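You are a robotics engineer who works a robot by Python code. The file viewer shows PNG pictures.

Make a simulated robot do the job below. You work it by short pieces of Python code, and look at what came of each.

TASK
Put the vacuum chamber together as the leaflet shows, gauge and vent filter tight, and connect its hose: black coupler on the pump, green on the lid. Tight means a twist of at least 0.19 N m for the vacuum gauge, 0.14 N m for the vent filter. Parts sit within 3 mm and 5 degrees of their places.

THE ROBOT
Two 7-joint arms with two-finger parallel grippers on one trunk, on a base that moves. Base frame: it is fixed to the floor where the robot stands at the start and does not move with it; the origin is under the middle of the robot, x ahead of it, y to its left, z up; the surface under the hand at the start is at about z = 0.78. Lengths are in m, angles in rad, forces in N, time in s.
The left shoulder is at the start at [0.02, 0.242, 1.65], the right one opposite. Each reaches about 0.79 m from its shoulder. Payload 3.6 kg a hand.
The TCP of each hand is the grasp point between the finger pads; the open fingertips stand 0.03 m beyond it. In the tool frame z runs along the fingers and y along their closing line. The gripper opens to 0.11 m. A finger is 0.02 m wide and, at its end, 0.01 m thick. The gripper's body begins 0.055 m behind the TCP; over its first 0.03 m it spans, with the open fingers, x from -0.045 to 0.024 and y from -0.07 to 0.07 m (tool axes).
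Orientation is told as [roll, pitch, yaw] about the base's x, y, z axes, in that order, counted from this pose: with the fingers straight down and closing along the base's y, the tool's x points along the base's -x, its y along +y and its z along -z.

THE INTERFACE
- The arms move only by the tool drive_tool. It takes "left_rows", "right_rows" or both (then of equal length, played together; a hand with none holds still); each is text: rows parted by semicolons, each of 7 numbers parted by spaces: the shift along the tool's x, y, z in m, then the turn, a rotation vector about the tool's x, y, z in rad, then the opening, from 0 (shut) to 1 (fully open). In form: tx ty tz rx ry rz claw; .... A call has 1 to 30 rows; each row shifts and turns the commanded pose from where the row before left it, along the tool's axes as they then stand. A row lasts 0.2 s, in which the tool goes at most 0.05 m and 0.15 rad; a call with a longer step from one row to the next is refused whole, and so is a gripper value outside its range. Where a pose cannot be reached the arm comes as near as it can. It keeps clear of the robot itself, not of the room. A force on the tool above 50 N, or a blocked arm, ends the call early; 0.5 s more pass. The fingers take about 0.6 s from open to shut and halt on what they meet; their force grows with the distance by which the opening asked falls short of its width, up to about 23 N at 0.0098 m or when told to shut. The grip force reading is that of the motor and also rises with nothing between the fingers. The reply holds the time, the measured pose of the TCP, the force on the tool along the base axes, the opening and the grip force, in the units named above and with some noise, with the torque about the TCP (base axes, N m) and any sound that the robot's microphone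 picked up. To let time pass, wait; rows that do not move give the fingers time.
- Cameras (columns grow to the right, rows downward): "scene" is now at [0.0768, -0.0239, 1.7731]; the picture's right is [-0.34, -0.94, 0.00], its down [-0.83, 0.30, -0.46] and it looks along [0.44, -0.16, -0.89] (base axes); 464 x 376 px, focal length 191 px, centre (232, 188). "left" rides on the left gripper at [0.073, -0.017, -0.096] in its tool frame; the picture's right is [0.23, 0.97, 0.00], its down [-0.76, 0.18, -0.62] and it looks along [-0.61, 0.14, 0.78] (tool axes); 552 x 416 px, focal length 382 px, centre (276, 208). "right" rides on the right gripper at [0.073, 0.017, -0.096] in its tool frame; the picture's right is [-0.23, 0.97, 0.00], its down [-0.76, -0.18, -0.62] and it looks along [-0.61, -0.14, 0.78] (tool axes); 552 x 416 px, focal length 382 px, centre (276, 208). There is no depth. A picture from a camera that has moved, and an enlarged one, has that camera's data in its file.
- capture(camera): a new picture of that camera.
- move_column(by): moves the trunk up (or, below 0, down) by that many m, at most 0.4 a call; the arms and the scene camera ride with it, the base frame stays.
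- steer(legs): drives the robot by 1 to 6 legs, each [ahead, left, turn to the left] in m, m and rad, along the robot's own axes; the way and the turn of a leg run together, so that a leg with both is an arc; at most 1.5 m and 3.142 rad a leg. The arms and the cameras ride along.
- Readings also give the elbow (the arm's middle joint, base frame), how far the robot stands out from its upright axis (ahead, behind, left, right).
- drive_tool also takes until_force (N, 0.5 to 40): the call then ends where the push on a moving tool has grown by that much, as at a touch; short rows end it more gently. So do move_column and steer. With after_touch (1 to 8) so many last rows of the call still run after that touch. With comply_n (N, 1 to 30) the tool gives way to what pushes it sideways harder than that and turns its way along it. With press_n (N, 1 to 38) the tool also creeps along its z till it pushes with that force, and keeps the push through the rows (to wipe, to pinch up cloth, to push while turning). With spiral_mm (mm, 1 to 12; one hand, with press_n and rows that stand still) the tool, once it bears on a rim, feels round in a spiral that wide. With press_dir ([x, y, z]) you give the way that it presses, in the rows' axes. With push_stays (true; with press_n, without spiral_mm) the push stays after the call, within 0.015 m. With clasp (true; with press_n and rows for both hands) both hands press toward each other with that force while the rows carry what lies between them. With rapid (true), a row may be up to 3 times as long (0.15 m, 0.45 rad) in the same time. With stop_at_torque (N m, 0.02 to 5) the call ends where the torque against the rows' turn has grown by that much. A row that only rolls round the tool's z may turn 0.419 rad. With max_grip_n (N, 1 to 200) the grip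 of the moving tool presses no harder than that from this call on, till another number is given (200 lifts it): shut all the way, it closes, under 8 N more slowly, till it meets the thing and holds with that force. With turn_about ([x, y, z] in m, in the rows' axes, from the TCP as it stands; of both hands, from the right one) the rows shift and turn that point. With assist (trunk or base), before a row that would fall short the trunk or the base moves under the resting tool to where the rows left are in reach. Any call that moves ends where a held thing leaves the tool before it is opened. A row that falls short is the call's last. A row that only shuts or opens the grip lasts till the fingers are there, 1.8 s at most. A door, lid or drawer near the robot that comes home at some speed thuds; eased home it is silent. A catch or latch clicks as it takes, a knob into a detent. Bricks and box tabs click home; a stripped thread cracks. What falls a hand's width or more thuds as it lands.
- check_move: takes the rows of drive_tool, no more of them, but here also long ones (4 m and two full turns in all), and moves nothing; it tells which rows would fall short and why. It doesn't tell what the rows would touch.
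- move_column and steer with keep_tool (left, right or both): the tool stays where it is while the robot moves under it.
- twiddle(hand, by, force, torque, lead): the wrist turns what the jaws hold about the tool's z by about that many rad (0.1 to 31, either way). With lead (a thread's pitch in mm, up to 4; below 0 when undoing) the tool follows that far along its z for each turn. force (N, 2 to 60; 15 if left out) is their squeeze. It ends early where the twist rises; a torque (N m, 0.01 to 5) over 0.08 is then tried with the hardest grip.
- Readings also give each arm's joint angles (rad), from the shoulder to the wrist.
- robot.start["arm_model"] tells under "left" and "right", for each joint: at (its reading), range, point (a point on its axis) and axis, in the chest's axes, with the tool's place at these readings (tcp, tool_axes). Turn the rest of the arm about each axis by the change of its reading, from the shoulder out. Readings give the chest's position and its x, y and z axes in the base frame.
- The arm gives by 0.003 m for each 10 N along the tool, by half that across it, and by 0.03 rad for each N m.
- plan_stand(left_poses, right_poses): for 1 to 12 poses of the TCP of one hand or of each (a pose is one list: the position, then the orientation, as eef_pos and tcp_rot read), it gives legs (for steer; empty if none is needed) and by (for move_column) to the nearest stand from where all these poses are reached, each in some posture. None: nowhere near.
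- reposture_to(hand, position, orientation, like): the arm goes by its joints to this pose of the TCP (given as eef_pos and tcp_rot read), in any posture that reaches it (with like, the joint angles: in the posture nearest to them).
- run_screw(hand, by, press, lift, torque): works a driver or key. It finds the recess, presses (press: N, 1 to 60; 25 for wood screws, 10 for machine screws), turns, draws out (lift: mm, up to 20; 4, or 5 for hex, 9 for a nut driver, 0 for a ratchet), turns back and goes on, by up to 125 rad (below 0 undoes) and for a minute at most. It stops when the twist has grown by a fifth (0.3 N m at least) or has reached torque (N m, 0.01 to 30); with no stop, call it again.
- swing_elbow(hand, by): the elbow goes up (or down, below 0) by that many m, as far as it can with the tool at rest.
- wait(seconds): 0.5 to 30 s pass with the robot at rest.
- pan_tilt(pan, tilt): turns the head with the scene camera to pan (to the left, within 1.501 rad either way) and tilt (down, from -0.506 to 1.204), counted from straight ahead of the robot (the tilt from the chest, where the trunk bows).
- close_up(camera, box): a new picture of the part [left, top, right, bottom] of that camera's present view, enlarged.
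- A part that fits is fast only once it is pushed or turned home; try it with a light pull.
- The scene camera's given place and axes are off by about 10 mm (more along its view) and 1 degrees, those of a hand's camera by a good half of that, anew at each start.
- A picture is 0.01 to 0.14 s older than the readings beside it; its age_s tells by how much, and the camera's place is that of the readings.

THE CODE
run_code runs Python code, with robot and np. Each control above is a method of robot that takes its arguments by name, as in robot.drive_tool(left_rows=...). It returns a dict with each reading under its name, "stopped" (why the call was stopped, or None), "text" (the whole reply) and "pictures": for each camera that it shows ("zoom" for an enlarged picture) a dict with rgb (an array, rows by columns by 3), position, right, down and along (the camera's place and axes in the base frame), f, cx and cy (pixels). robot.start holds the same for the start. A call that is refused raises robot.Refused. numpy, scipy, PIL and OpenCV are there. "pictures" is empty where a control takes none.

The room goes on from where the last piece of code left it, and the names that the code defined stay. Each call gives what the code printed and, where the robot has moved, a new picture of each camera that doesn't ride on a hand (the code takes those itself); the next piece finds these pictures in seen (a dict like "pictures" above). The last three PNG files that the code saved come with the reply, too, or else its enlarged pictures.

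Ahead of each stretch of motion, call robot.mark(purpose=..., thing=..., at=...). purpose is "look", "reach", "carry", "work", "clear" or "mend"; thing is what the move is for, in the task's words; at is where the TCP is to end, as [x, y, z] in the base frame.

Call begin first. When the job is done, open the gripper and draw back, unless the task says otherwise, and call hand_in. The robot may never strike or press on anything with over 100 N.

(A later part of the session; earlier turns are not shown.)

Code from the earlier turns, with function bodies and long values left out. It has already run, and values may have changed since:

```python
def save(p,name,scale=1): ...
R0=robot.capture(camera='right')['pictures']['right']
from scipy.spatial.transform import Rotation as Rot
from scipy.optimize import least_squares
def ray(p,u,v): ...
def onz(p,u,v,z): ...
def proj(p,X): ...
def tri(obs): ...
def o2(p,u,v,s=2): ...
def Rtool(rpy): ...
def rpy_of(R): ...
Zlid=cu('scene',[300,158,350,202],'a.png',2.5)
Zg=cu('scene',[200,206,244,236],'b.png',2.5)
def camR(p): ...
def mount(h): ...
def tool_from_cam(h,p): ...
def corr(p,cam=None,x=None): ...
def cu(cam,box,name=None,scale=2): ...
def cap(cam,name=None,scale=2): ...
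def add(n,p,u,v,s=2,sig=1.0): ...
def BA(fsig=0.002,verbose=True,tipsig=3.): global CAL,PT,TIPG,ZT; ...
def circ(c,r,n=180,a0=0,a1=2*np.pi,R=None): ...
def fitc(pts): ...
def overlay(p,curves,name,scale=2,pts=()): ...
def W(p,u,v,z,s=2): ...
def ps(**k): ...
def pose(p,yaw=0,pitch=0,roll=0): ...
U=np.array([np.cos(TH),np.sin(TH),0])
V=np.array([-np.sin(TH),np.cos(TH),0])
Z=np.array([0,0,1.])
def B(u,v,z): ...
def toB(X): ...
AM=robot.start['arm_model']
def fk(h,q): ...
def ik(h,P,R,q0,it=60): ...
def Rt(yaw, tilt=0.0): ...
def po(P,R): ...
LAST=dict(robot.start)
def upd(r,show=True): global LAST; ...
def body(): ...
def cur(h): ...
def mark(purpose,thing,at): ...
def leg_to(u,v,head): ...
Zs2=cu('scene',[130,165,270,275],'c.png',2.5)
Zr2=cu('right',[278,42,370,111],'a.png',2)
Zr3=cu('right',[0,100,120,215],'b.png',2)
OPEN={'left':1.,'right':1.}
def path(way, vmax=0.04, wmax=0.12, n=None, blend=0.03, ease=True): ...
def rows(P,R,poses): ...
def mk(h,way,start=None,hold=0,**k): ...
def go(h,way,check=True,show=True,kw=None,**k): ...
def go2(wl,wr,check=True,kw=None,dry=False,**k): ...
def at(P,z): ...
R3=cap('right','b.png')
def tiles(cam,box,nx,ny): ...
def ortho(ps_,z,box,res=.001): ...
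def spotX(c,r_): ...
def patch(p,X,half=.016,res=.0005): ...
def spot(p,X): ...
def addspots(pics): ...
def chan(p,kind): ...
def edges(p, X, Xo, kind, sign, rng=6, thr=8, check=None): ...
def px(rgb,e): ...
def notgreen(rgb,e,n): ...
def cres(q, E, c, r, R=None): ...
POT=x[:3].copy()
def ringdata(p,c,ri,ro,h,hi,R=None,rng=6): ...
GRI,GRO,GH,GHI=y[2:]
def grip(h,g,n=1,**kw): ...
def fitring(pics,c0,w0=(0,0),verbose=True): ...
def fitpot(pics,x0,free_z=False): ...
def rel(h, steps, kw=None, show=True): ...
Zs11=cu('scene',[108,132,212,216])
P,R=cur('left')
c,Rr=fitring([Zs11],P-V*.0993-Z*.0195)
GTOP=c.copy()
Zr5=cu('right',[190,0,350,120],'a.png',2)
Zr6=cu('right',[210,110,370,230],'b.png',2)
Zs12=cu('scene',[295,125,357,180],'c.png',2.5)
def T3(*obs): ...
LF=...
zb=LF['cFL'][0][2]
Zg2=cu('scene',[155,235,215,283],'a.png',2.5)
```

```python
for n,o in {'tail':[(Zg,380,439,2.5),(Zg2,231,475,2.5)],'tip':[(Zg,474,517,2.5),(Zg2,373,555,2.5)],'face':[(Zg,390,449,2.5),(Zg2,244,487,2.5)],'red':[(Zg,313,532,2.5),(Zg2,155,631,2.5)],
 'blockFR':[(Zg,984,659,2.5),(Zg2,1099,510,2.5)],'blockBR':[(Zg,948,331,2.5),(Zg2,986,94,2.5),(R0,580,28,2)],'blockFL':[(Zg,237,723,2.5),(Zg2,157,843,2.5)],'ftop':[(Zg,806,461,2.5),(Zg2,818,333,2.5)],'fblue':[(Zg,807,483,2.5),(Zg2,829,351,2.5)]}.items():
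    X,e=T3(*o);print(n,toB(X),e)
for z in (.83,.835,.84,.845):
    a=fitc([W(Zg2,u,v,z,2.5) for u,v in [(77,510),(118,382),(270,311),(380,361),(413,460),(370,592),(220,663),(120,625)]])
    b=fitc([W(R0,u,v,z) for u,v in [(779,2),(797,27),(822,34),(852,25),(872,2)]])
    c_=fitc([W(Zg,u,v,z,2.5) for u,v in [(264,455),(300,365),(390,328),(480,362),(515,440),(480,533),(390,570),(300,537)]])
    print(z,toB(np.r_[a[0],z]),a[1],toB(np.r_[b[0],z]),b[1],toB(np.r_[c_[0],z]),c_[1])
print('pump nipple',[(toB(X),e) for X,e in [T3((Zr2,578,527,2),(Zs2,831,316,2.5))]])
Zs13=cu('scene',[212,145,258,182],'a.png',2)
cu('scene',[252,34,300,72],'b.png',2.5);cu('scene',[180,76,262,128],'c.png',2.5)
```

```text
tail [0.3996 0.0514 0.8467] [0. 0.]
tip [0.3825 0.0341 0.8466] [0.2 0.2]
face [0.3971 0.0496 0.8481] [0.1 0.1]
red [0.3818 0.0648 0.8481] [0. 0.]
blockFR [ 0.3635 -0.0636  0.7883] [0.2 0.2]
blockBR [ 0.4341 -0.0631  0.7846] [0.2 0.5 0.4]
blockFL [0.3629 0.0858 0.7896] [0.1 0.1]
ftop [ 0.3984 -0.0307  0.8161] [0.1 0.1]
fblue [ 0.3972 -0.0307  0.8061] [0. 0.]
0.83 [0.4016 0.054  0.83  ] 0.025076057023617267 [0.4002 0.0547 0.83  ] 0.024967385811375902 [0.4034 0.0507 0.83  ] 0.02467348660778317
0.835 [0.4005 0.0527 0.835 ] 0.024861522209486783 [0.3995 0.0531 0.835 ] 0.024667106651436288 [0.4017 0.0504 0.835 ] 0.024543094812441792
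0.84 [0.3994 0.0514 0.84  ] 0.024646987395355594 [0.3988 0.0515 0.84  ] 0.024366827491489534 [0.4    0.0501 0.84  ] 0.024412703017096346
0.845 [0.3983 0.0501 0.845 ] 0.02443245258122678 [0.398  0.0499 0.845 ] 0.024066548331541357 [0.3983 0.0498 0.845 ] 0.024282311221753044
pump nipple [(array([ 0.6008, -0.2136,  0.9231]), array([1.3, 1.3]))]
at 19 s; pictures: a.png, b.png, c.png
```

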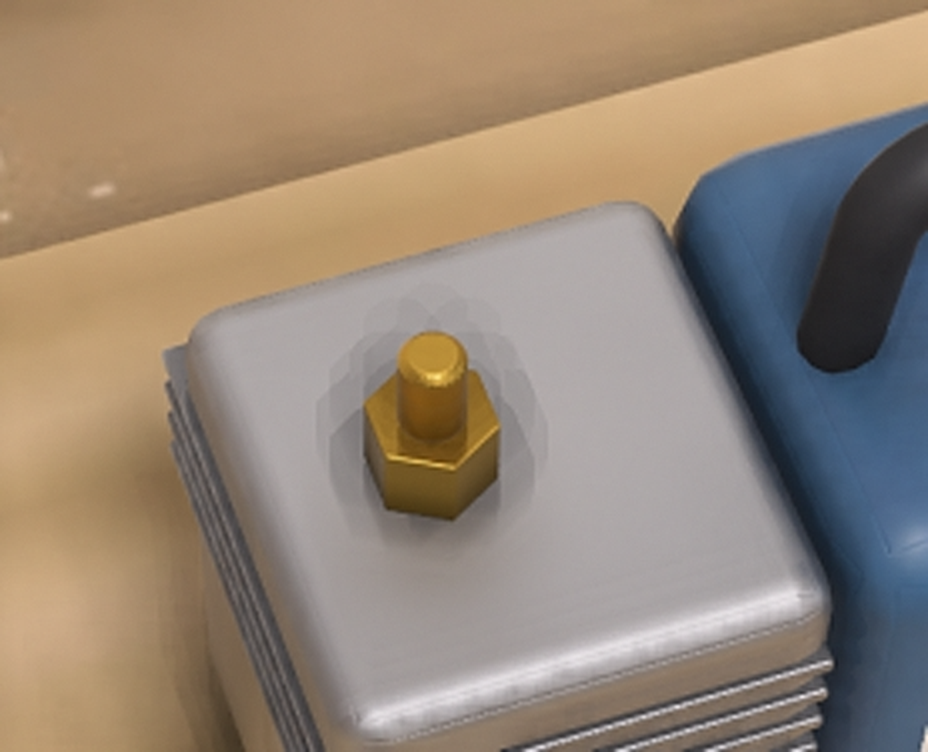

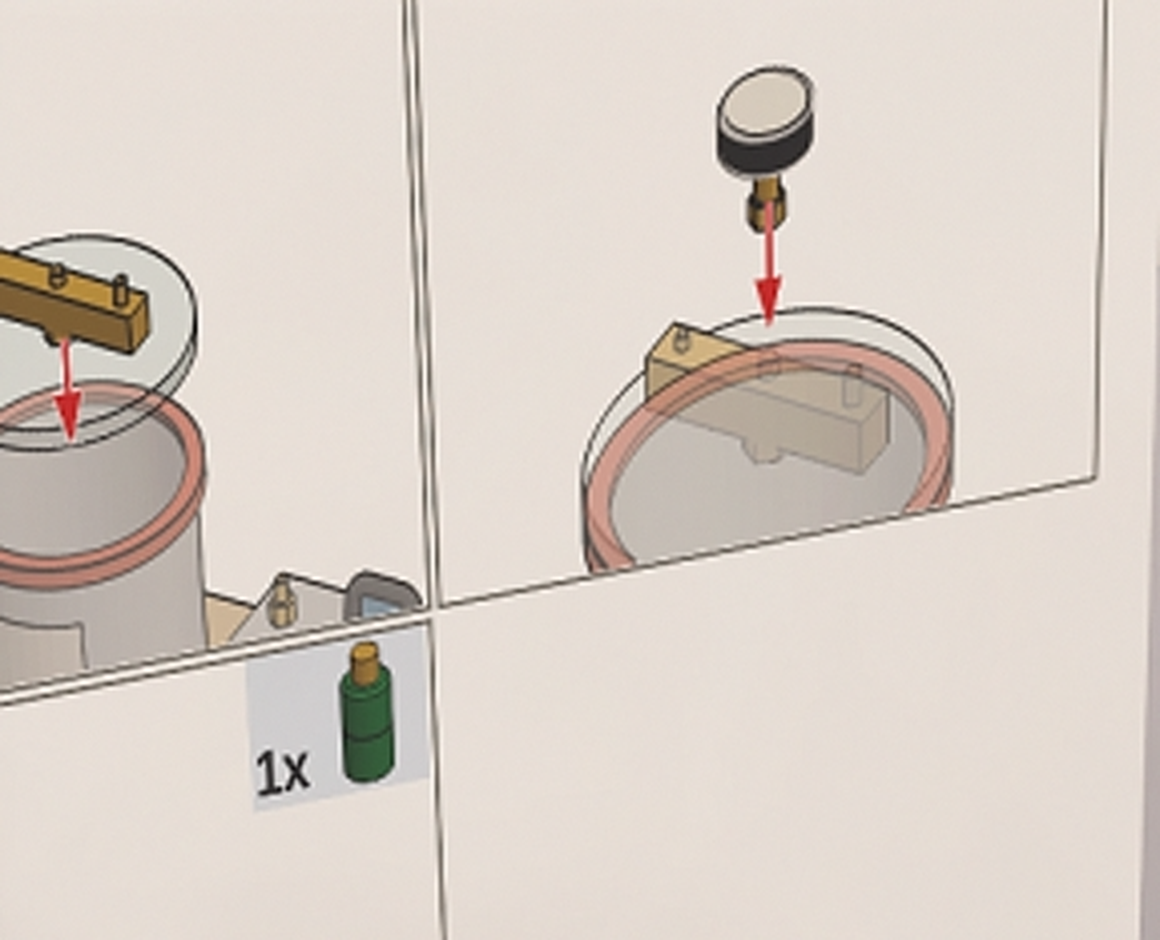

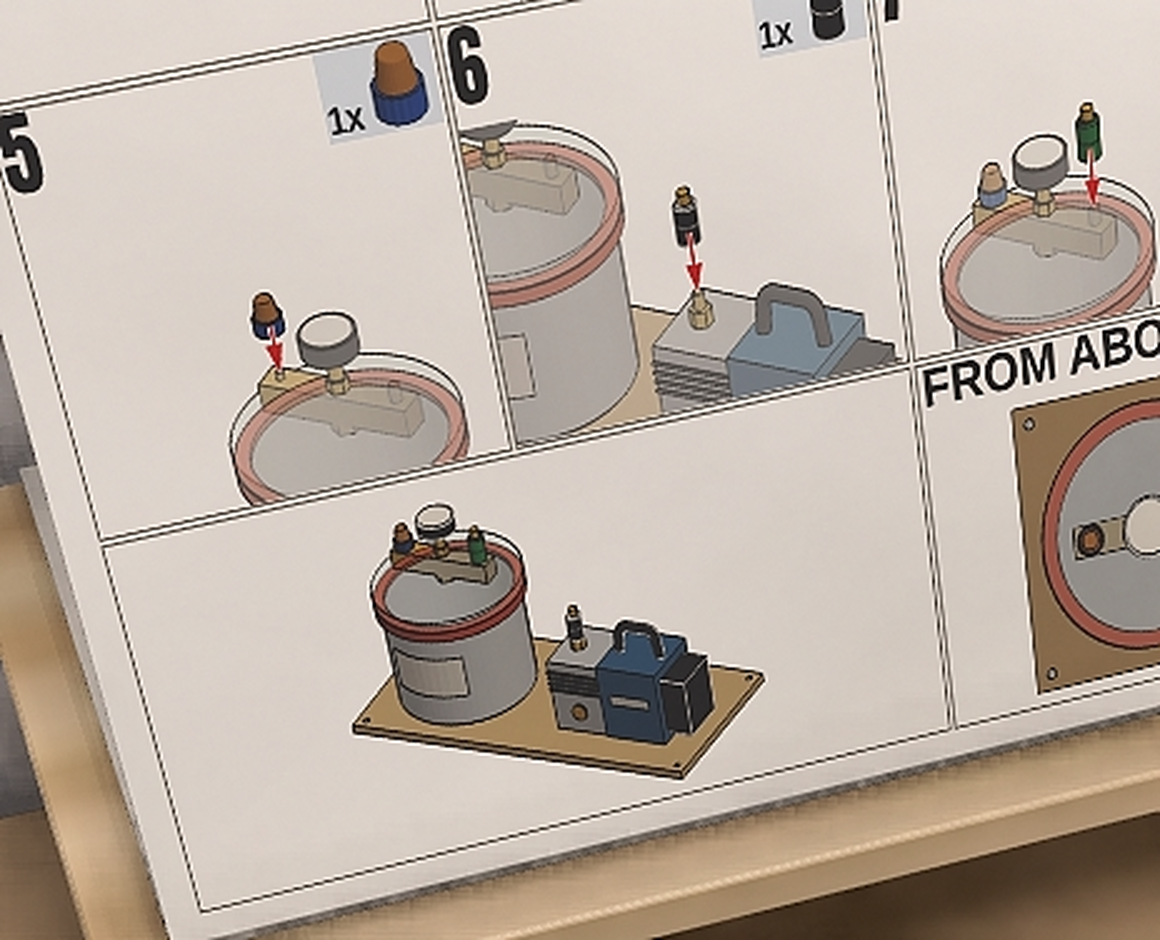

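```python
LIDC=B(.6128,-.6120,.8295);LYAW=np.radians(10.7)
GAU=B(.398,.0499,.846);FIL=B(.398,-.0305,.803)
def chk(h,way,**k):
    P,R=cur(h);ps_=path([(P,R,OPEN[h])]+list(way),**k)
    return robot.check_move(**{h+'_rows':rows(P,R,ps_)})['text'],len(ps_)
def chest(): return np.array(LAST['chest position']),np.array(LAST['chest axes']).T
def sols(h,P,R,ch=None,n=40,seed=0):
    c,Rc=ch or chest();rg=np.array(AM[h]['range']);rs=np.random.RandomState(seed);out=[]
    for i in range(n):
        q0=np.array(LAST[h+'_joint angles'])+rs.randn(7)*np.array([.5,.5,.5,.3,1,1,1.5])*(i>0)
        q,e=ik(h,Rc.T@(P-c),Rc.T@R,np.clip(q0,rg[:,0],rg[:,1]))
        if e<1e-3: out.append((q,toB(c+Rc@fk(h,q)[2][3])))
    return sorted(out,key=lambda o:o[1][2])
print(chk('right',[(at(LIDC,.837),Rt(LYAW),.5),(at(LIDC,1.05),Rt(LYAW),0),(at(POT,1.05),Rt(-np.pi/2),0),(at(POT,1.004),Rt(-np.pi/2),0)],vmax=.05,wmax=.15))
for q,e in sols('right',at(POT,1.01),Rt(-np.pi/2)): print(np.round(q,2),np.round(e,2))
print()
for q,e in sols('right',at(LIDC,.837),Rt(LYAW),n=25): print(np.round(q,2),np.round(e,2))
```

```text
('right hand would fall short: row 19, 20, 21 (row 19: the arm would meet the other arm; short by 0.027 m and 0.07 rad; the last pose is in reach with the trunk moved by 0.05 m; with assist the robot looks for a place from which the rows are in reach)', 21)
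[ 0.82 -0.38 -0.59  1.22  1.37 -2.76 -2.76] [ 0.42 -0.18  1.1 ]
[ 0.82 -0.38 -0.59  1.22  1.37 -2.76 -2.76] [ 0.42 -0.18  1.1 ]
[ 0.83 -0.37 -0.62  1.22  1.4  -2.74 -2.75] [ 0.42 -0.18  1.1 ]
[ 0.84 -0.36 -0.62  1.22  1.4  -2.74 -2.75] [ 0.42 -0.18  1.1 ]
[ 0.84 -0.36 -0.63  1.22  1.41 -2.74 -2.75] [ 0.42 -0.19  1.1 ]
[ 0.84 -0.36 -0.63  1.22  1.41 -2.74 -2.75] [ 0.42 -0.19  1.1 ]
[ 0.84 -0.36 -0.63  1.22  1.41 -2.74 -2.75] [ 0.42 -0.19  1.1 ]
[ 0.84 -0.35 -0.63  1.22  1.42 -2.73 -2.74] [ 0.42 -0.19  1.1 ]
[ 0.88 -0.31 -0.71  1.22  1.48 -2.68 -2.72] [ 0.43 -0.2   1.1 ]
[ 0.94 -0.25 -0.82  1.22  2.59  2.59 -1.68] [ 0.45 -0.21  1.11]
[ 1.95 -0.28 -2.38  1.22  2.58 -1.09  2.98] [ 0.49 -0.21  1.36]

[ 0.65  0.4   0.49  0.86  0.62 -1.87 -0.22] [ 0.38 -0.44  1.07]
[ 0.63  0.41  0.45  0.86  0.67 -1.87 -0.19] [ 0.38 -0.45  1.07]
[ 0.67  0.36  0.58  0.86  0.52 -1.87 -0.26] [ 0.39 -0.44  1.07]
[ 0.68  0.35  0.61  0.86  0.5  -1.87 -0.28] [ 0.39 -0.43  1.07]
[ 0.68  0.35  0.61  0.86  0.49 -1.86 -0.28] [ 0.39 -0.43  1.07]
[ 0.68  0.34  0.62  0.86  0.48 -1.86 -0.28] [ 0.39 -0.43  1.07]
[ 0.69  0.33  0.66  0.86  0.45 -1.86 -0.3 ] [ 0.39 -0.43  1.07]
[ 0.69  0.33  0.66  0.86  0.44 -1.86 -0.3 ] [ 0.39 -0.43  1.07]
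[ 0.62  0.45  0.36  0.86  0.75 -1.86 -0.15] [ 0.37 -0.46  1.07]
[ 0.72  0.3   0.74  0.86  0.36 -1.85 -0.35] [ 0.4  -0.42  1.07]
[ 0.61  0.48  0.29  0.86  0.82 -1.85 -0.12] [ 0.37 -0.46  1.07]
[ 0.6   0.49  0.27  0.86  0.85 -1.84 -0.11] [ 0.37 -0.47  1.07]
[ 0.74  0.28  0.8   0.86  0.29 -1.84 -0.38] [ 0.4  -0.42  1.07]
[ 0.6   0.52  0.22  0.86  0.9  -1.84 -0.09] [ 0.36 -0.47  1.07]
[ 0.59  0.56  0.12  0.86  0.98 -1.81 -0.06] [ 0.36 -0.48  1.07]
[ 0.59  0.57  0.09  0.86  1.01 -1.8  -0.05] [ 0.36 -0.48  1.08]
[ 0.58  0.61  0.02  0.86  1.07 -1.78 -0.03] [ 0.36 -0.49  1.08]
[ 0.58  0.63 -0.04  0.86  1.11 -1.76 -0.02] [ 0.35 -0.49  1.08]
[ 0.85  0.2   1.08  0.86 -0.05 -1.75 -0.55] [ 0.43 -0.4   1.08]
[ 0.89  0.18  1.17  0.86 -0.15 -1.72 -0.61] [ 0.43 -0.39  1.09]
[ 0.59  0.68 -0.17  0.86  1.21 -1.72  0.01] [ 0.35 -0.5   1.09]
[ 0.6   0.71 -0.23  0.86  1.25 -1.7   0.02] [ 0.35 -0.51  1.09]
[ 0.91  0.17  1.22  0.86 -0.22 -1.69 -0.64] [ 0.44 -0.39  1.09]
[ 0.71  0.87 -0.72  0.86  1.55 -1.5   0.06] [ 0.35 -0.54  1.13]
at 19 s; pictures: scene
```

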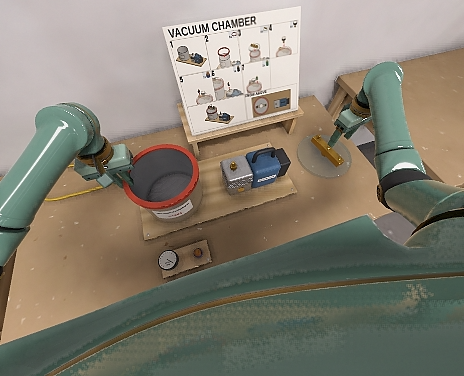

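```python
def chest_at(d,u=.161,v=-.069,head=-.241):
    th=max(0,.5*(d-.216));Rz=Rot.from_euler('z',head).as_matrix()
    return B(u,v,1.65-d)+Rz@np.array([.33*th,0,0]),Rz@Rot.from_euler('y',th).as_matrix()
print(chest(),chest_at(.36))
def family(h,P,R,ch,q0,wide=True):
    # follow the elbow's self-motion
    c,Rc=ch;old=[list(x) for x in AM[h]['range']]
    if wide: AM[h]['range'][6]=[-7,7]
    out=[];q,e=ik(h,Rc.T@(P-c),Rc.T@R,q0,it=150)
    if e<1e-3:
        for sg in (1,-1):
            qq=q.copy();prev=None
            for k in range(14):
                p,Rr,pts,ax=fk(h,qq);out.append((qq.copy(),toB(c+Rc@pts[3])))
                J=np.r_[np.cross(ax,p-pts).T,ax.T];nv=np.linalg.svd(J)[2][-1]
                nv*=np.sign(nv[2])*sg if prev is None else np.sign(nv@prev);prev=nv
                qn,e=ik(h,Rc.T@(P-c),Rc.T@R,qq+nv*.25)
                if e>1e-3 or np.abs(qn-qq).max()<.03:break
                qq=qn
    AM[h]['range']=old
    return sorted(out,key=lambda o:o[0][2])
for d in (.36,.30,.26,.22,.19):
    print('drop',d)
    for q,e in family('right',at(POT,1.004),Rt(-np.pi/2),chest_at(d),[.84,-.3,-.6,1.1,1.3,-2.3,3.2])[::2]: print('  ',np.round(q,2),np.round(e,2))
```

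```text
(array([ 0.1647, -0.1109,  1.2894]), array([[ 0.9687,  0.2382,  0.0695],
       [-0.2376,  0.9712, -0.0172],
       [-0.0716,  0.0001,  0.9974]])) (array([ 0.1632, -0.1108,  1.29  ]), array([[ 0.9686,  0.2387,  0.0699],
       [-0.2381,  0.9711, -0.0172],
       [-0.0719,  0.    ,  0.9974]]))
drop 0.36
   [ 1.98 -0.34 -2.48  1.21  2.71 -1.01  2.88] [ 0.48 -0.19  1.36]
   [ 1.86 -0.21 -2.25  1.21  2.42 -1.19  3.09] [ 0.5  -0.22  1.33]
   [ 1.69 -0.12 -1.98  1.21  2.18 -1.43  3.25] [ 0.51 -0.25  1.29]
   [ 1.5  -0.06 -1.69  1.21  1.99 -1.7   3.37] [ 0.51 -0.26  1.24]
   [ 1.3  -0.07 -1.39  1.21  1.83 -1.99  3.46] [ 0.5  -0.26  1.19]
   [ 1.1  -0.14 -1.09  1.21  1.68 -2.29  3.52] [ 0.47 -0.24  1.14]
   [ 0.92 -0.26 -0.79  1.21  1.5  -2.57  3.53] [ 0.44 -0.21  1.11]
   [ 0.85 -0.34 -0.65  1.21  1.38 -2.67  3.49] [ 0.42 -0.19  1.1 ]
drop 0.3
   [ 1.77 -0.37 -2.55  1.04  2.66 -0.99  2.84] [ 0.48 -0.18  1.37]
   [ 1.66 -0.26 -2.29  1.04  2.35 -1.15  3.02] [ 0.49 -0.21  1.34]
   [ 1.51 -0.16 -2.    1.04  2.08 -1.37  3.16] [ 0.49 -0.24  1.31]
   [ 1.33 -0.11 -1.7   1.04  1.86 -1.62  3.25] [ 0.49 -0.25  1.26]
   [ 1.15 -0.12 -1.37  1.04  1.64 -1.87  3.29] [ 0.47 -0.25  1.22]
   [ 0.97 -0.19 -1.05  1.04  1.42 -2.1   3.28] [ 0.44 -0.23  1.18]
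   [ 0.81 -0.3  -0.74  1.04  1.14 -2.26  3.19] [ 0.41 -0.2   1.16]
   [ 0.76 -0.37 -0.59  1.04  0.98 -2.3   3.12] [ 0.4  -0.18  1.15]
drop 0.26
   [ 1.58 -0.37 -2.52  0.89  2.56 -1.03  2.84] [ 0.47 -0.18  1.36]
   [ 1.48 -0.27 -2.24  0.89  2.24 -1.19  2.99] [ 0.48 -0.21  1.34]
   [ 1.34 -0.19 -1.93  0.89  1.96 -1.39  3.09] [ 0.48 -0.22  1.3 ]
   [ 1.18 -0.16 -1.6   0.89  1.71 -1.61  3.14] [ 0.47 -0.23  1.27]
   [ 1.02 -0.18 -1.27  0.89  1.45 -1.81  3.14] [ 0.45 -0.23  1.23]
   [ 0.87 -0.26 -0.93  0.89  1.17 -1.97  3.09] [ 0.42 -0.21  1.21]
   [ 0.8  -0.31 -0.77  0.89  1.02 -2.03  3.04] [ 0.41 -0.2   1.2 ]
drop 0.22
   [ 1.33 -0.35 -2.34  0.65  2.33 -1.16  2.84] [ 0.45 -0.18  1.34]
   [ 1.24 -0.29 -2.02  0.65  2.01 -1.3   2.93] [ 0.45 -0.2   1.32]
   [ 1.12 -0.25 -1.68  0.65  1.71 -1.46  2.97] [ 0.44 -0.21  1.3 ]
   [ 0.99 -0.26 -1.34  0.65  1.41 -1.61  2.97] [ 0.43 -0.2   1.27]
   [ 0.87 -0.31 -0.99  0.65  1.1  -1.73  2.92] [ 0.41 -0.19  1.26]
   [ 0.82 -0.35 -0.82  0.65  0.94 -1.77  2.88] [ 0.4  -0.19  1.25]
drop 0.19
at 19 s; pictures: none, as the robot has not moved
```

```python
for d,v in ((.36,.08),(.36,.16),(.28,.06),(.28,.12),(.22,.06),(.22,.12)):
    print('drop',d,'v',v)
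    for q,e in family('right',at(POT,1.004),Rt(-np.pi/2),chest_at(d,v=v),[.84,0,-.6,1.3,1.3,-2.2,3.0]):
        if q[2]>-1.1 and q[2]<.7: print('  ',np.round(q,2),np.round(e,2))
```

```text
drop 0.36 v 0.08
   [ 1.07  0.33 -1.1   1.62  1.87 -2.31  3.51] [ 0.47 -0.24  1.13]
   [ 0.98  0.27 -0.96  1.62  1.88 -2.48  3.57] [ 0.46 -0.22  1.11]
   [ 0.9   0.21 -0.85  1.62  1.9  -2.66  3.64] [ 0.44 -0.21  1.09]
   [ 0.84  0.16 -0.76  1.62  1.96 -2.84  3.73] [ 0.44 -0.19  1.08]
   [ 0.84  0.16 -0.76  1.62  1.96 -2.84  3.73] [ 0.44 -0.19  1.08]
drop 0.36 v 0.16
   [ 1.01  0.53 -1.02  1.73  1.9  -2.3   3.4 ] [ 0.44 -0.22  1.14]
   [ 0.92  0.47 -0.88  1.73  1.92 -2.47  3.46] [ 0.43 -0.2   1.11]
   [ 0.85  0.41 -0.77  1.73  1.96 -2.65  3.53] [ 0.42 -0.19  1.09]
   [ 0.79  0.36 -0.68  1.73  2.03 -2.82  3.63] [ 0.42 -0.17  1.08]
   [ 0.79  0.36 -0.68  1.73  2.03 -2.82  3.63] [ 0.42 -0.17  1.08]
drop 0.28 v 0.06
   [ 0.85  0.18 -1.    1.4   1.51 -2.16  3.24] [ 0.43 -0.21  1.17]
   [ 0.75  0.11 -0.84  1.4   1.43 -2.29  3.22] [ 0.41 -0.2   1.15]
   [ 0.67  0.03 -0.69  1.4   1.34 -2.4   3.19] [ 0.4  -0.17  1.13]
   [ 0.67  0.03 -0.69  1.4   1.34 -2.4   3.19] [ 0.4  -0.17  1.13]
   [ 0.6  -0.07 -0.54  1.4   1.22 -2.48  3.12] [ 0.38 -0.15  1.12]
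   [ 0.55 -0.16 -0.41  1.4   1.08 -2.52  3.03] [ 0.37 -0.12  1.12]
   [ 0.52 -0.25 -0.3   1.4   0.92 -2.52  2.92] [ 0.36 -0.1   1.12]
   [ 0.5  -0.34 -0.19  1.4   0.75 -2.49  2.79] [ 0.35 -0.07  1.12]
   [ 0.49 -0.38 -0.14  1.4   0.67 -2.46  2.73] [ 0.34 -0.06  1.12]
drop 0.28 v 0.12
   [ 0.89  0.38 -1.09  1.5   1.6  -2.05  3.18] [ 0.43 -0.21  1.18]
   [ 0.79  0.32 -0.93  1.5   1.54 -2.19  3.18] [ 0.41 -0.2   1.16]
   [ 0.7   0.25 -0.77  1.5   1.49 -2.32  3.17] [ 0.4  -0.18  1.14]
   [ 0.62  0.15 -0.61  1.5   1.41 -2.45  3.15] [ 0.38 -0.15  1.12]
   [ 0.62  0.15 -0.61  1.5   1.41 -2.45  3.15] [ 0.38 -0.15  1.12]
   [ 0.56  0.05 -0.47  1.5   1.31 -2.55  3.09] [ 0.37 -0.12  1.11]
   [ 0.51 -0.06 -0.33  1.5   1.18 -2.61  3.01] [ 0.36 -0.09  1.11]
   [ 0.48 -0.16 -0.22  1.5   1.03 -2.62  2.89] [ 0.35 -0.07  1.11]
   [ 0.47 -0.25 -0.12  1.5   0.87 -2.59  2.77] [ 0.34 -0.04  1.11]
   [ 0.46 -0.33 -0.03  1.5   0.7  -2.54  2.63] [ 0.34 -0.02  1.11]
   [ 0.46 -0.38  0.03  1.5   0.6  -2.5   2.55] [ 0.34 -0.01  1.12]
drop 0.22 v 0.06
   [ 0.8   0.15 -1.08  1.19  1.35 -1.88  3.02] [ 0.41 -0.2   1.22]
   [ 0.72  0.09 -0.91  1.19  1.24 -1.97  2.99] [ 0.4  -0.19  1.21]
   [ 0.64  0.02 -0.74  1.19  1.12 -2.05  2.93] [ 0.38 -0.17  1.19]
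   [ 0.64  0.02 -0.74  1.19  1.12 -2.05  2.93] [ 0.38 -0.17  1.19]
   [ 0.58 -0.06 -0.58  1.19  0.99 -2.11  2.86] [ 0.37 -0.15  1.18]
   [ 0.53 -0.15 -0.44  1.19  0.84 -2.14  2.77] [ 0.36 -0.12  1.18]
   [ 0.49 -0.23 -0.3   1.19  0.69 -2.14  2.67] [ 0.35 -0.1   1.18]
   [ 0.47 -0.32 -0.17  1.19  0.53 -2.12  2.57] [ 0.34 -0.08  1.18]
   [ 0.47 -0.38 -0.07  1.19  0.41 -2.1   2.49] [ 0.34 -0.06  1.19]
drop 0.22 v 0.12
   [ 0.75  0.29 -1.01  1.31  1.37 -1.9   2.97] [ 0.4  -0.19  1.22]
   [ 0.66  0.23 -0.84  1.31  1.28 -2.01  2.93] [ 0.39 -0.17  1.2 ]
   [ 0.59  0.15 -0.67  1.31  1.17 -2.1   2.88] [ 0.37 -0.15  1.18]
   [ 0.59  0.15 -0.67  1.31  1.17 -2.1   2.88] [ 0.37 -0.15  1.18]
   [ 0.52  0.06 -0.52  1.31  1.05 -2.17  2.81] [ 0.36 -0.12  1.17]
   [ 0.48 -0.04 -0.37  1.31  0.92 -2.21  2.72] [ 0.35 -0.1   1.17]
   [ 0.45 -0.14 -0.23  1.31  0.77 -2.22  2.62] [ 0.34 -0.07  1.16]
   [ 0.43 -0.23 -0.1   1.31  0.61 -2.2   2.51] [ 0.33 -0.05  1.17]
   [ 0.43 -0.32  0.02  1.31  0.46 -2.17  2.39] [ 0.33 -0.03  1.17]
   [ 0.43 -0.38  0.11  1.31  0.34 -2.13  2.3 ] [ 0.33 -0.01  1.18]
at 19 s; pictures: none, as the robot has not moved
```

```python
mark('clear','gasket',at(GAU,.93))
r=rel('left',[(Z*0,None,.3),(Z*.012,None,.34),(Z*.022,None,.36)])
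mark('reach','lid',at(LIDC,.837))
P,R=cur('left')
r=go2([(B(.56,.11,1.012),Rt(0),.5),(B(.44,.075,1.0),Rt(0),.75),(at(GAU,.93),Rt(0),.75)],[(at(LIDC,.885),Rt(LYAW),.5),(at(LIDC,.837),Rt(LYAW),.5)],vmax=.035,blend=.02)
L7=cap('left','a.png');R5=cap('right','b.png');print(toB(cur('right')[0]))
Zs14=cu('scene',[108,132,212,216],'c.png');c,Rr=fitring([Zs14],GTOP)
```

```text
t 21.0 stopped: None
   left joints allow a turn about the tool's z of : [5.061, -1.222]
left B [0.6168 0.1026 0.9989] rpy [ 0.005 -0.001 -0.238] F(B) [ 0.4 -0.9  0.4] T [ 0.027 -0.024 -0.02 ] gap 0.0397 grip 0.0 q [0.925, 0.522, -0.902, 1.752, 1.906, -2.419, 1.848] elb [0.4304 0.3058 1.1162]
10 rows
t 23.4 stopped: None
   left joints allow a turn about the tool's z of : [5.411, -0.524]
   right joints allow a turn about the tool's z of : [3.84, -2.967]
left B [0.3988 0.0491 0.9303] rpy [-0.007  0.002 -0.246] F(B) [ 0.5 -0.4  0.4] T [-0.01  -0.002 -0.01 ] gap 0.0826 grip 0.1 q [0.583, 0.607, -1.225, 2.358, 1.614, -2.377, 2.347] elb [0.3465 0.329  1.0571]
right B [ 0.6107 -0.6118  0.8365] rpy [ 0.    -0.002 -0.055] F(B) [-0.4  0.2 -0.5] T [ 0.032 -0.003 -0.04 ] gap 0.056 grip 0.0 q [0.574, 0.586, 0.063, 0.873, 1.038, -1.803, -0.03] elb [ 0.3565 -0.4841  1.0782]
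[ 0.6113 -0.6114  0.8373]
ring B [0.6195 0.0018 0.9449] normal B [0.002  0.0007 1.    ] res 5.455885528318771e-06 [('s', 1, 1, 199, -0.0), ('s', 1, 0, 139, -0.0), ('s', -1, 1, 144, -0.0)]
at 23 s; pictures: scene, a.png, b.png, c.png
```

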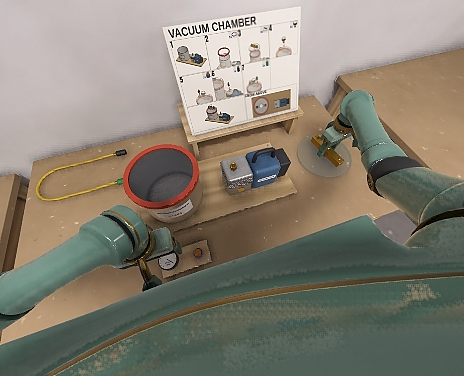

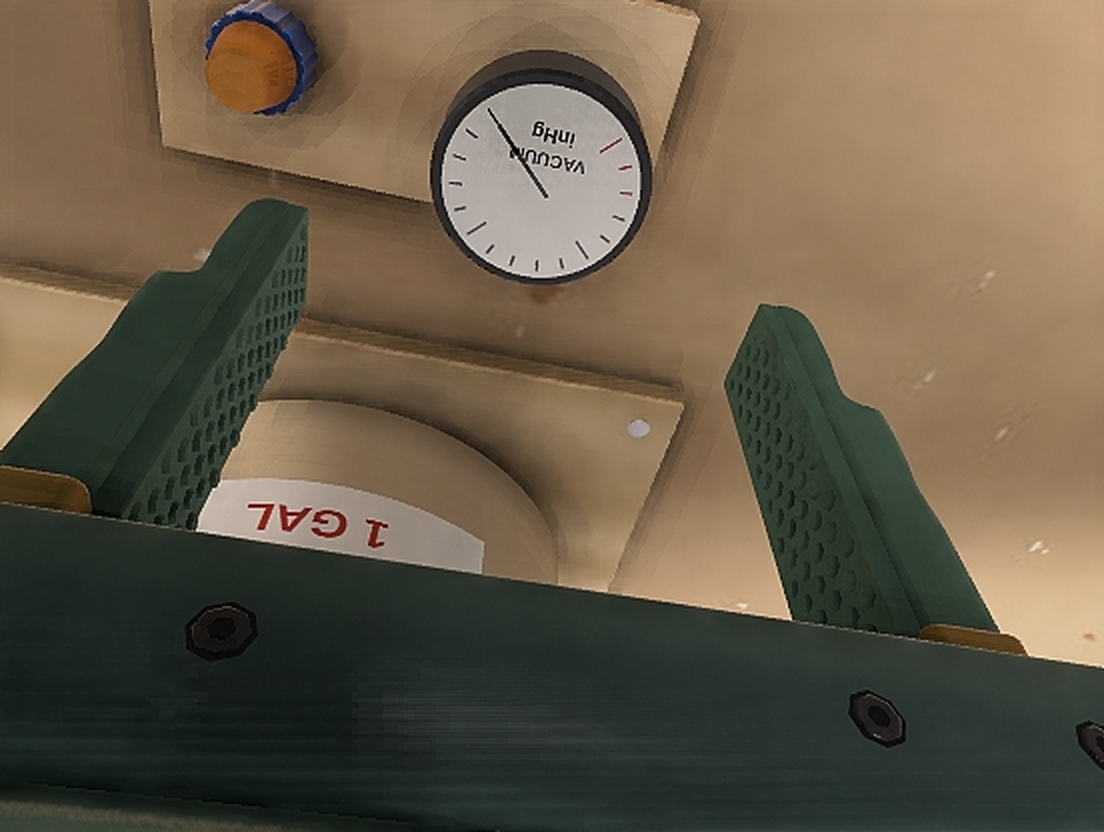

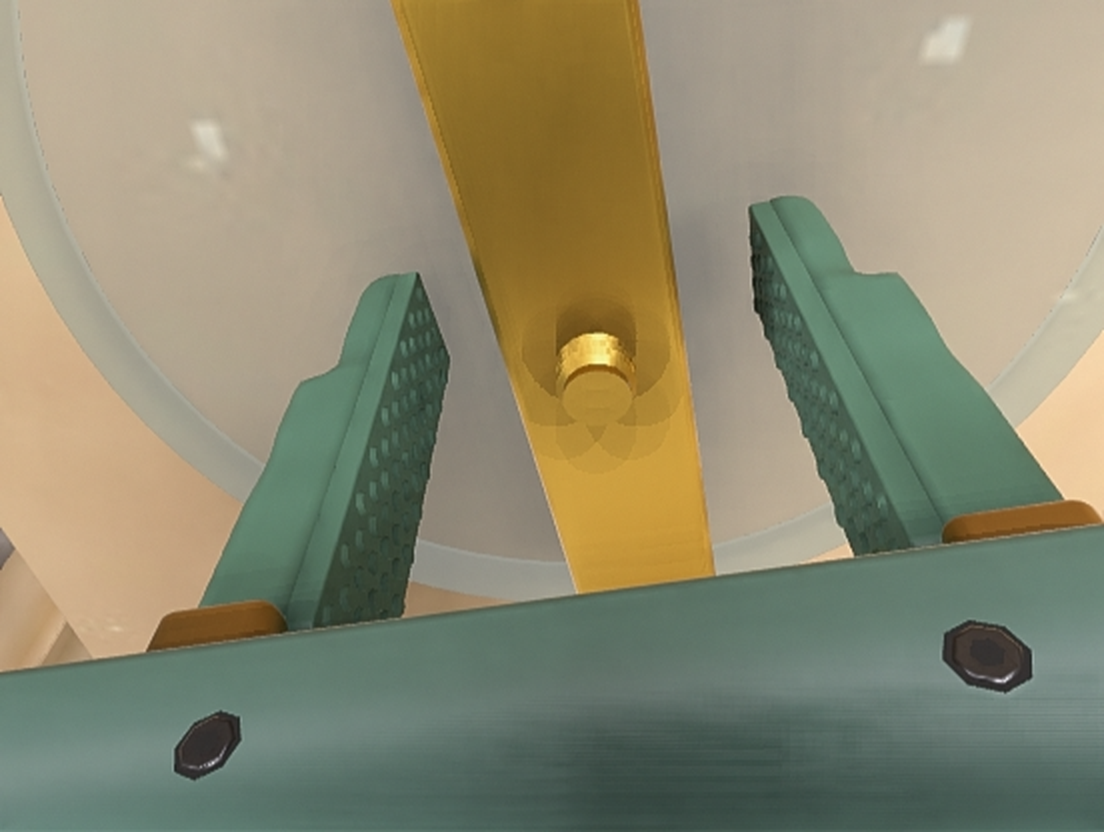

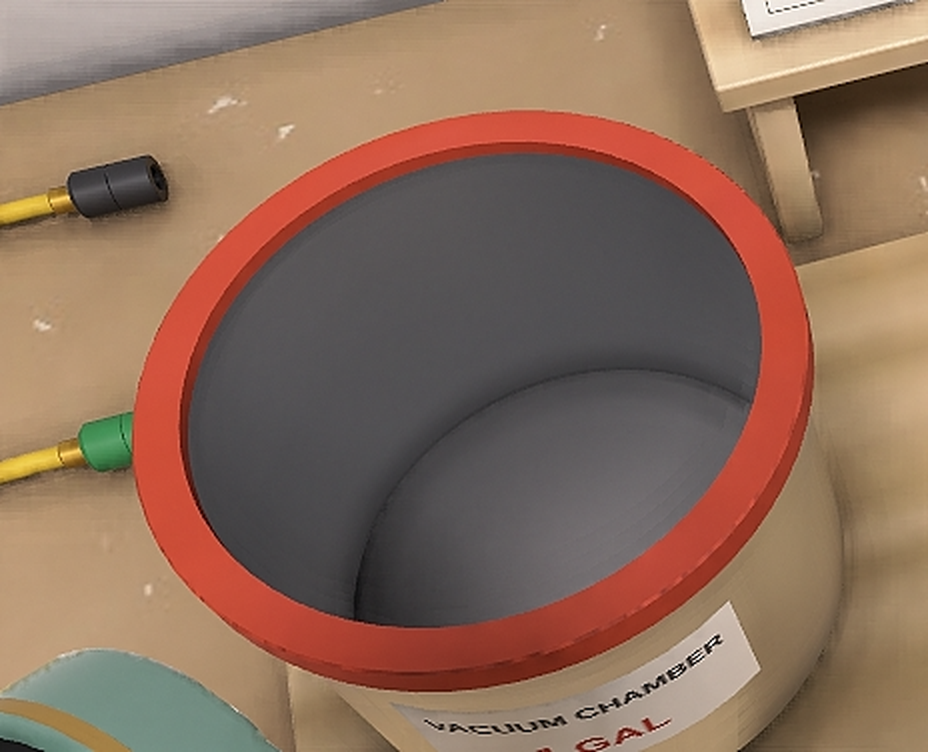

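```python
P,R=cur('right');print('stud in tool',R.T@(W(R5,597,397,.8375)-P))
Zl4=cu('left',[200,15,340,150]);Zl5=cu('left',[85,0,177,69])
r=grip('right',0)
mark('carry','lid',at(POT,1.004))
if .02<r['right_finger_gap']<.03:
    r=upd(robot.move_column(by=.145,keep_tool='left'));body()
R6=cap('right','a.png');Zs15=cu('scene',[285,110,385,195],'b.png',2.5)
print(chk('right',[(B(.612,-.57,1.03),Rt(0),0),(at(POT,1.03),Rt(-np.pi/2),0),(at(POT,1.002),Rt(-np.pi/2),0)],vmax=.035,wmax=.1))
```

```text
stud in tool [-0.0013 -0.0001 -0.0002]
t 24.3 stopped: None
   left_mean force : [-0.06, 0.04, 0.25]
   right_mean force : [-0.8, 0.34, 0.92]
   right joints allow a turn about the tool's z of : [3.84, -2.967]
right B [ 0.6102 -0.6116  0.8368] rpy [ 0.    -0.002 -0.055] F(B) [-1.9 -0.4  0.6] T [0.252 0.02  0.03 ] gap 0.028 grip 22.7 q [0.571, 0.586, 0.065, 0.878, 1.04, -1.806, -0.028] elb [ 0.3543 -0.4863  1.0733]
t 27.1 stopped: None
left B [0.399  0.0486 0.9278] rpy [-0.007  0.002 -0.246] F(B) [ 0.  -0.1 -0.2] T [-0.019 -0.005 -0.01 ] gap 0.0826 grip 0.0 q [0.319, 0.541, -1.213, 1.888, 1.033, -1.794, 1.742] elb [0.2797 0.3115 1.1678]
right B [ 0.6103 -0.6113  0.9801] rpy [ 0.002  0.    -0.055] F(B) [ -0.2   1.  -12. ] T [ 0.027 -0.024  0.05 ] gap 0.028 grip 23.1 q [0.632, 0.55, 0.072, 0.716, 0.934, -1.738, -0.106] elb [ 0.3614 -0.4761  1.2376]
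trunk travel left (down, up) [-0.548, 0.216]
robot x, y, heading [0.1395, -0.1041, -0.245]
stands out [0.499, 0.317, 0.446, 0.601]
chest position [0.145, -0.1071, 1.4341]
chest axes [[0.9711, -0.2381, -0.0165], [0.2382, 0.9712, 0.001], [0.0158, -0.0049, 0.9999]]
head pan, tilt [-0.344, 1.089]
chest B [ 0.1662 -0.0697  1.4341]
('every row is in reach', 21)
at 27 s; pictures: scene, a.png, b.png
```

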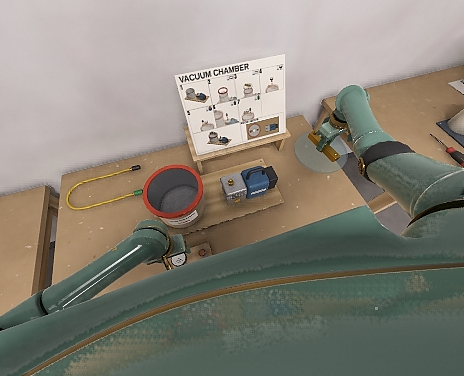

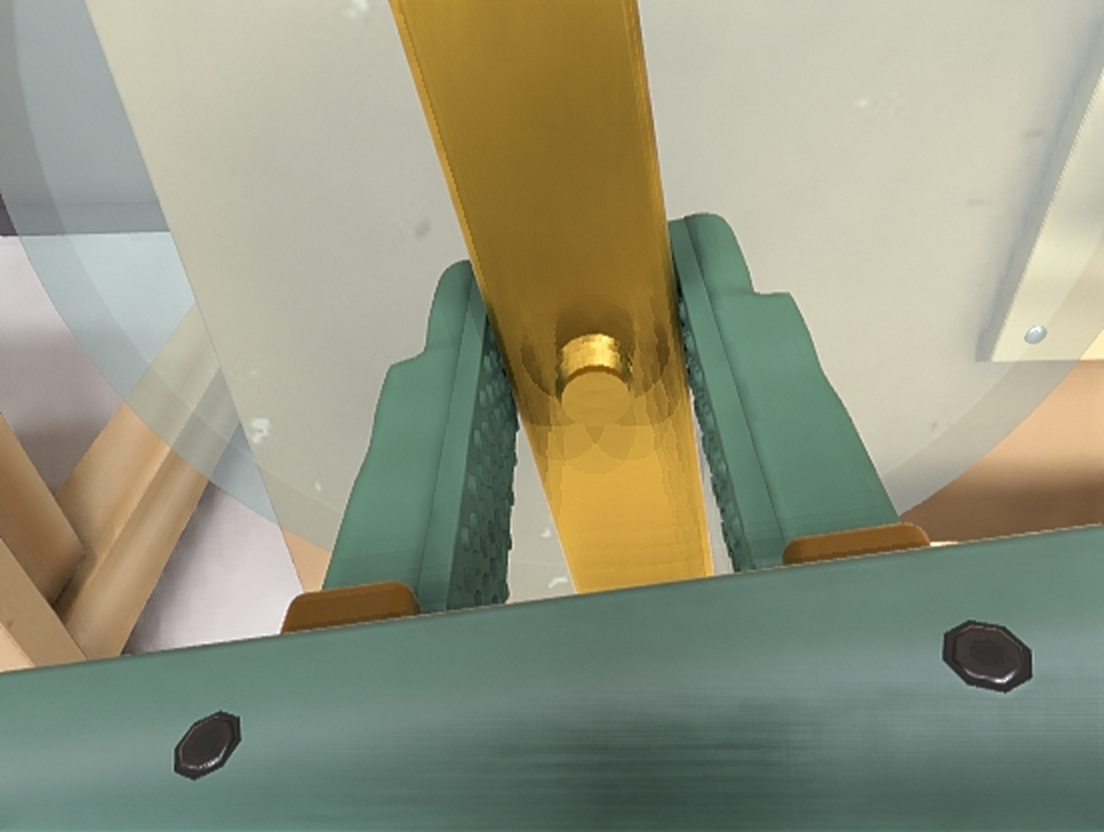

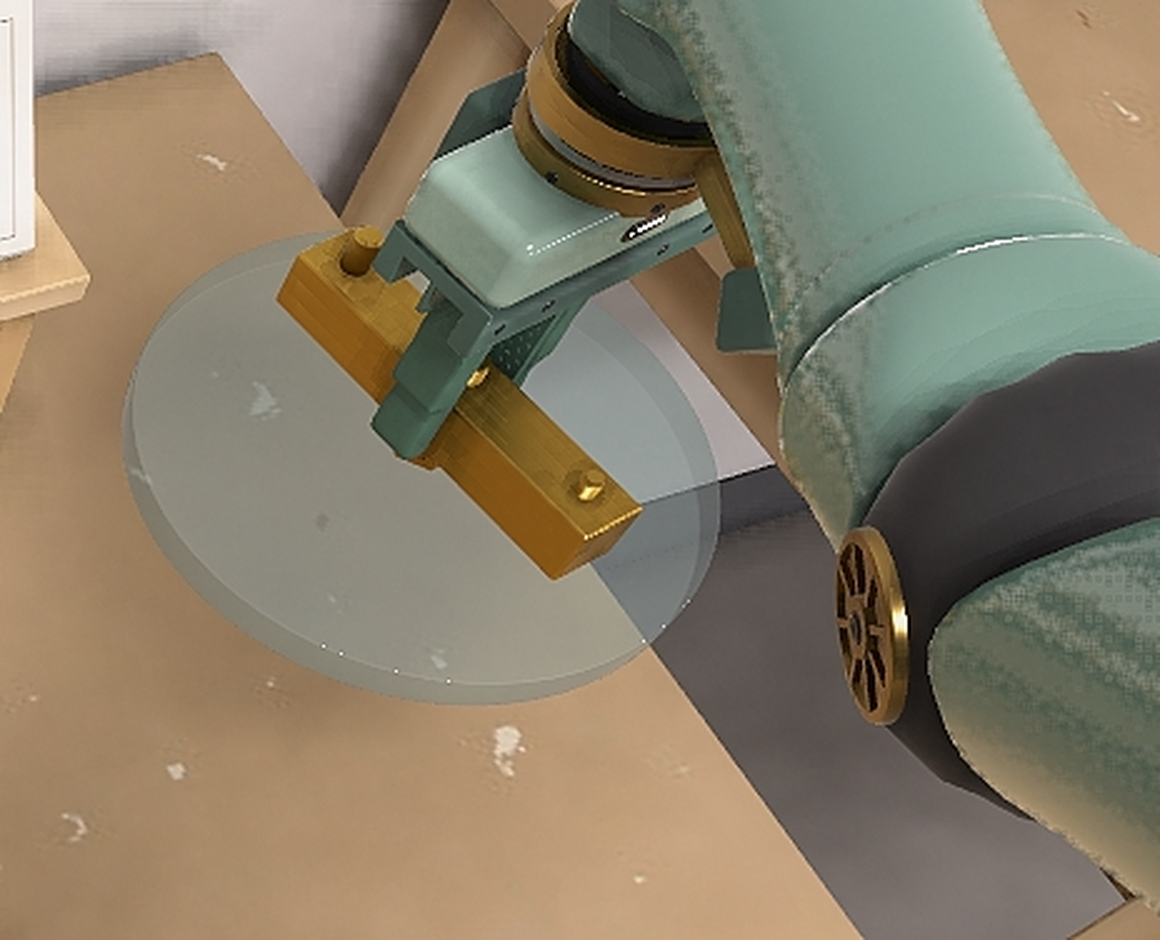

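```python
C0=B(.6184,.002,0)
T=C0+V*.0013
r=go('right',[(B(.61,-.55,1.037),Rt(0.02),0),(at(T-V*.03,1.037),Rt(-np.pi/2+.05),0),(at(T,1.013),Rt(-np.pi/2),0)],vmax=.035,wmax=.1,blend=.03)
R7=cap('right','a.png');Zs16=cu('scene',[130,150,220,235],'b.png',2.5);print(toB(cur('right')[0]),rpy_of(cur('right')[1]))
```

```text
21 rows
t 32.8 stopped: None
   right joints allow a turn about the tool's z of : [0.0, -5.934]
right B [0.6146 0.0041 1.0134] rpy [-0.002 -0.001 -1.806] F(B) [  0.3   0.1 -12.2] T [-0.046  0.02   0.02 ] gap 0.028 grip 23.4 q [0.794, -0.346, -0.771, 0.73, 0.902, -1.84, 2.909] elb [ 0.4025 -0.1848  1.2466]
[0.6148 0.0027 1.0134] [-0.0008 -0.0023 -1.8069]
at 33 s; pictures: scene, a.png, b.png
```

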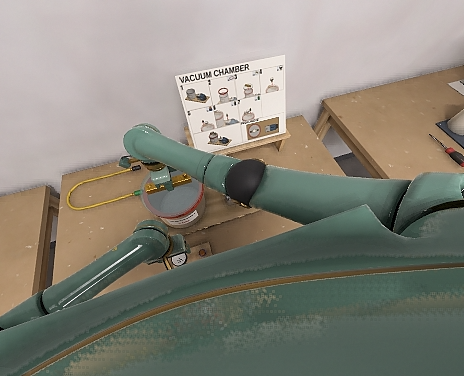

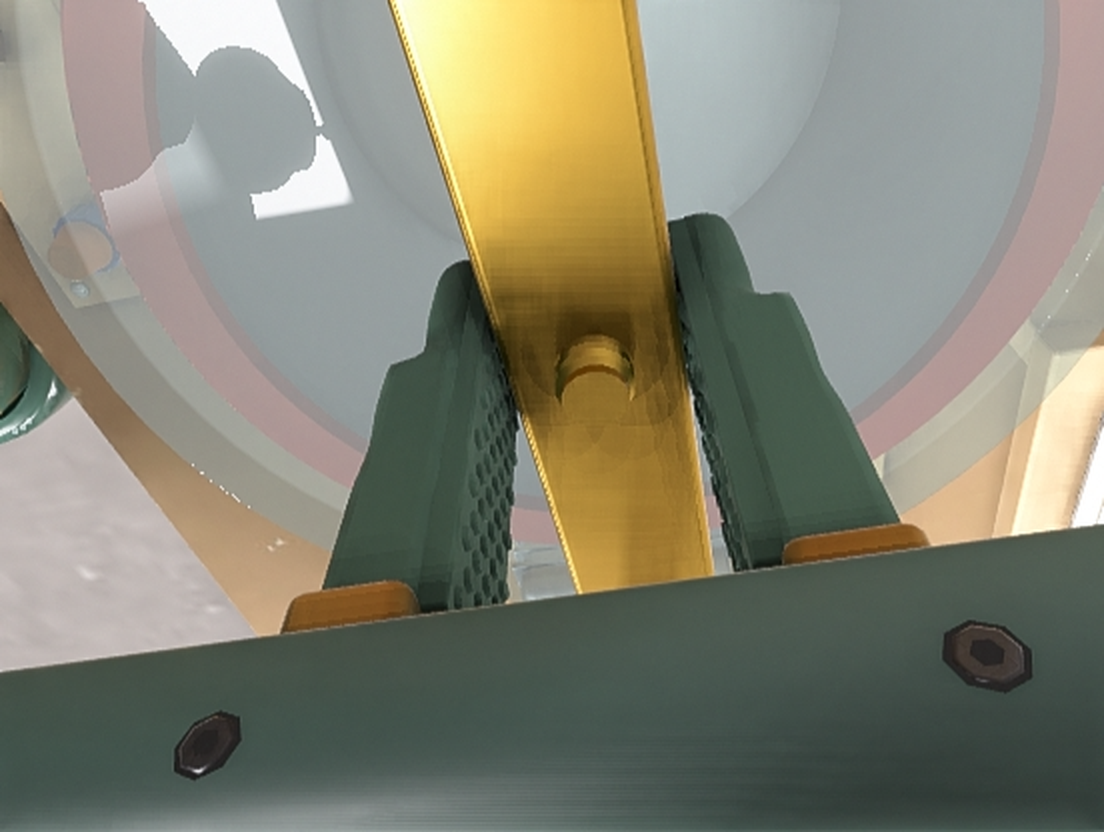

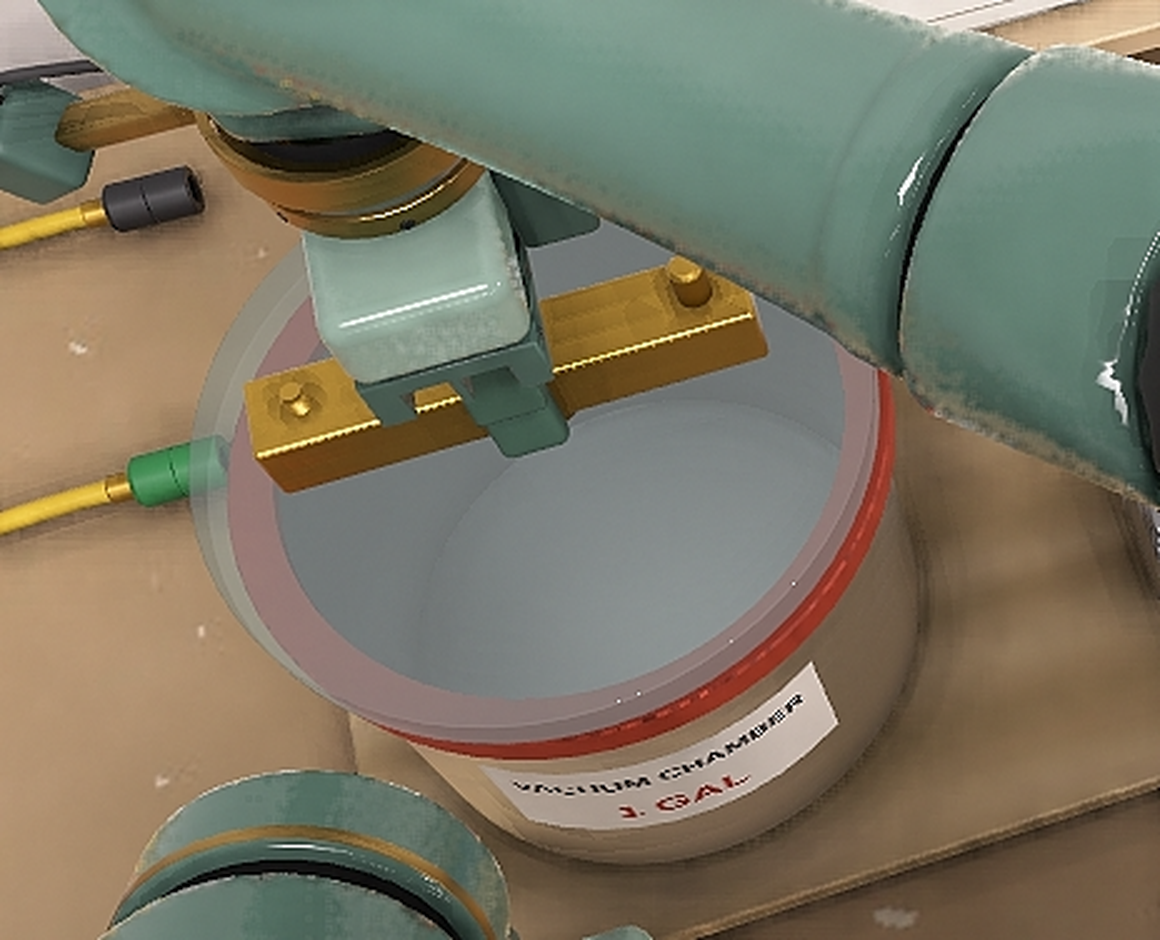

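```python
def fitgasket_thru(p,c0,name=None):
    x=np.array(c0[:2])
    for it in range(3):
        c=np.r_[x,c0[2]];q=corr(p);D=[]
        for rr,sg,dz in ((GRO,1,0),(GRI,-1,GHI)):
            X=circ(c-Z*dz,rr,n=720);nr=(X-c+Z*dz)/rr*sg;v=q['position']-X;fac=(nr*v).sum(1)
            E,N,K=edges(p,X,X+nr*.001,'red',-1,rng=[12,5,4][it],thr=2,check=lambda rgb,e,n:all(px(rgb,e+k*n).min()>120 for k in (-4,4)))
            m=fac[K]<0 if sg>0 else fac[K]>0;D.append((E[m],rr,dz))
        f=lambda y:[cres(q,E,np.r_[y,c0[2]-dz],rr) for E,rr,dz in D]
        s=least_squares(lambda y:np.concatenate(f(y)),x,loss='soft_l1',f_scale=.0003);x=s.x
    c=np.r_[x,c0[2]];print('gasket',toB(c),[(len(e),np.round(np.percentile(e,[10,50,90])*1000,1)) for e in f(x) if len(e)])
    return c
cg=fitgasket_thru(R7,at(C0,.945))
P,R=cur('right');stud=W(R7,595,398,P[2]+.0001);print('stud',toB(stud),'tcp',toB(P))
print('scene studs',toB(W(Zs16,290,391,P[2]+.0001,2.5)),toB(W(Zs16,682,268,P[2]+.008,2.5)))
lc=at(stud,P[2]-.0468)
overlay(R7,[circ(cg,GRO),circ(cg,GRI),circ(lc,.109),circ(lc-Z*.012,.109)],'a.png')
overlay(Zs16,[circ(cg,GRO),circ(cg,GRI),circ(lc,.109),circ(lc-Z*.012,.109)],'b.png',2.5)
```

```text
gasket [ 0.6166 -0.0005  0.945 ] [(251, array([-0.2, -0.1,  0. ])), (281, array([0.3, 0.5, 0.6]))]
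stud [0.6145 0.0012 1.0135] tcp [0.6148 0.0027 1.0134]
scene studs [0.6175 0.0647 1.0135] [ 0.6175 -0.0548  1.0214]
at 33 s; pictures: a.png, b.png
```

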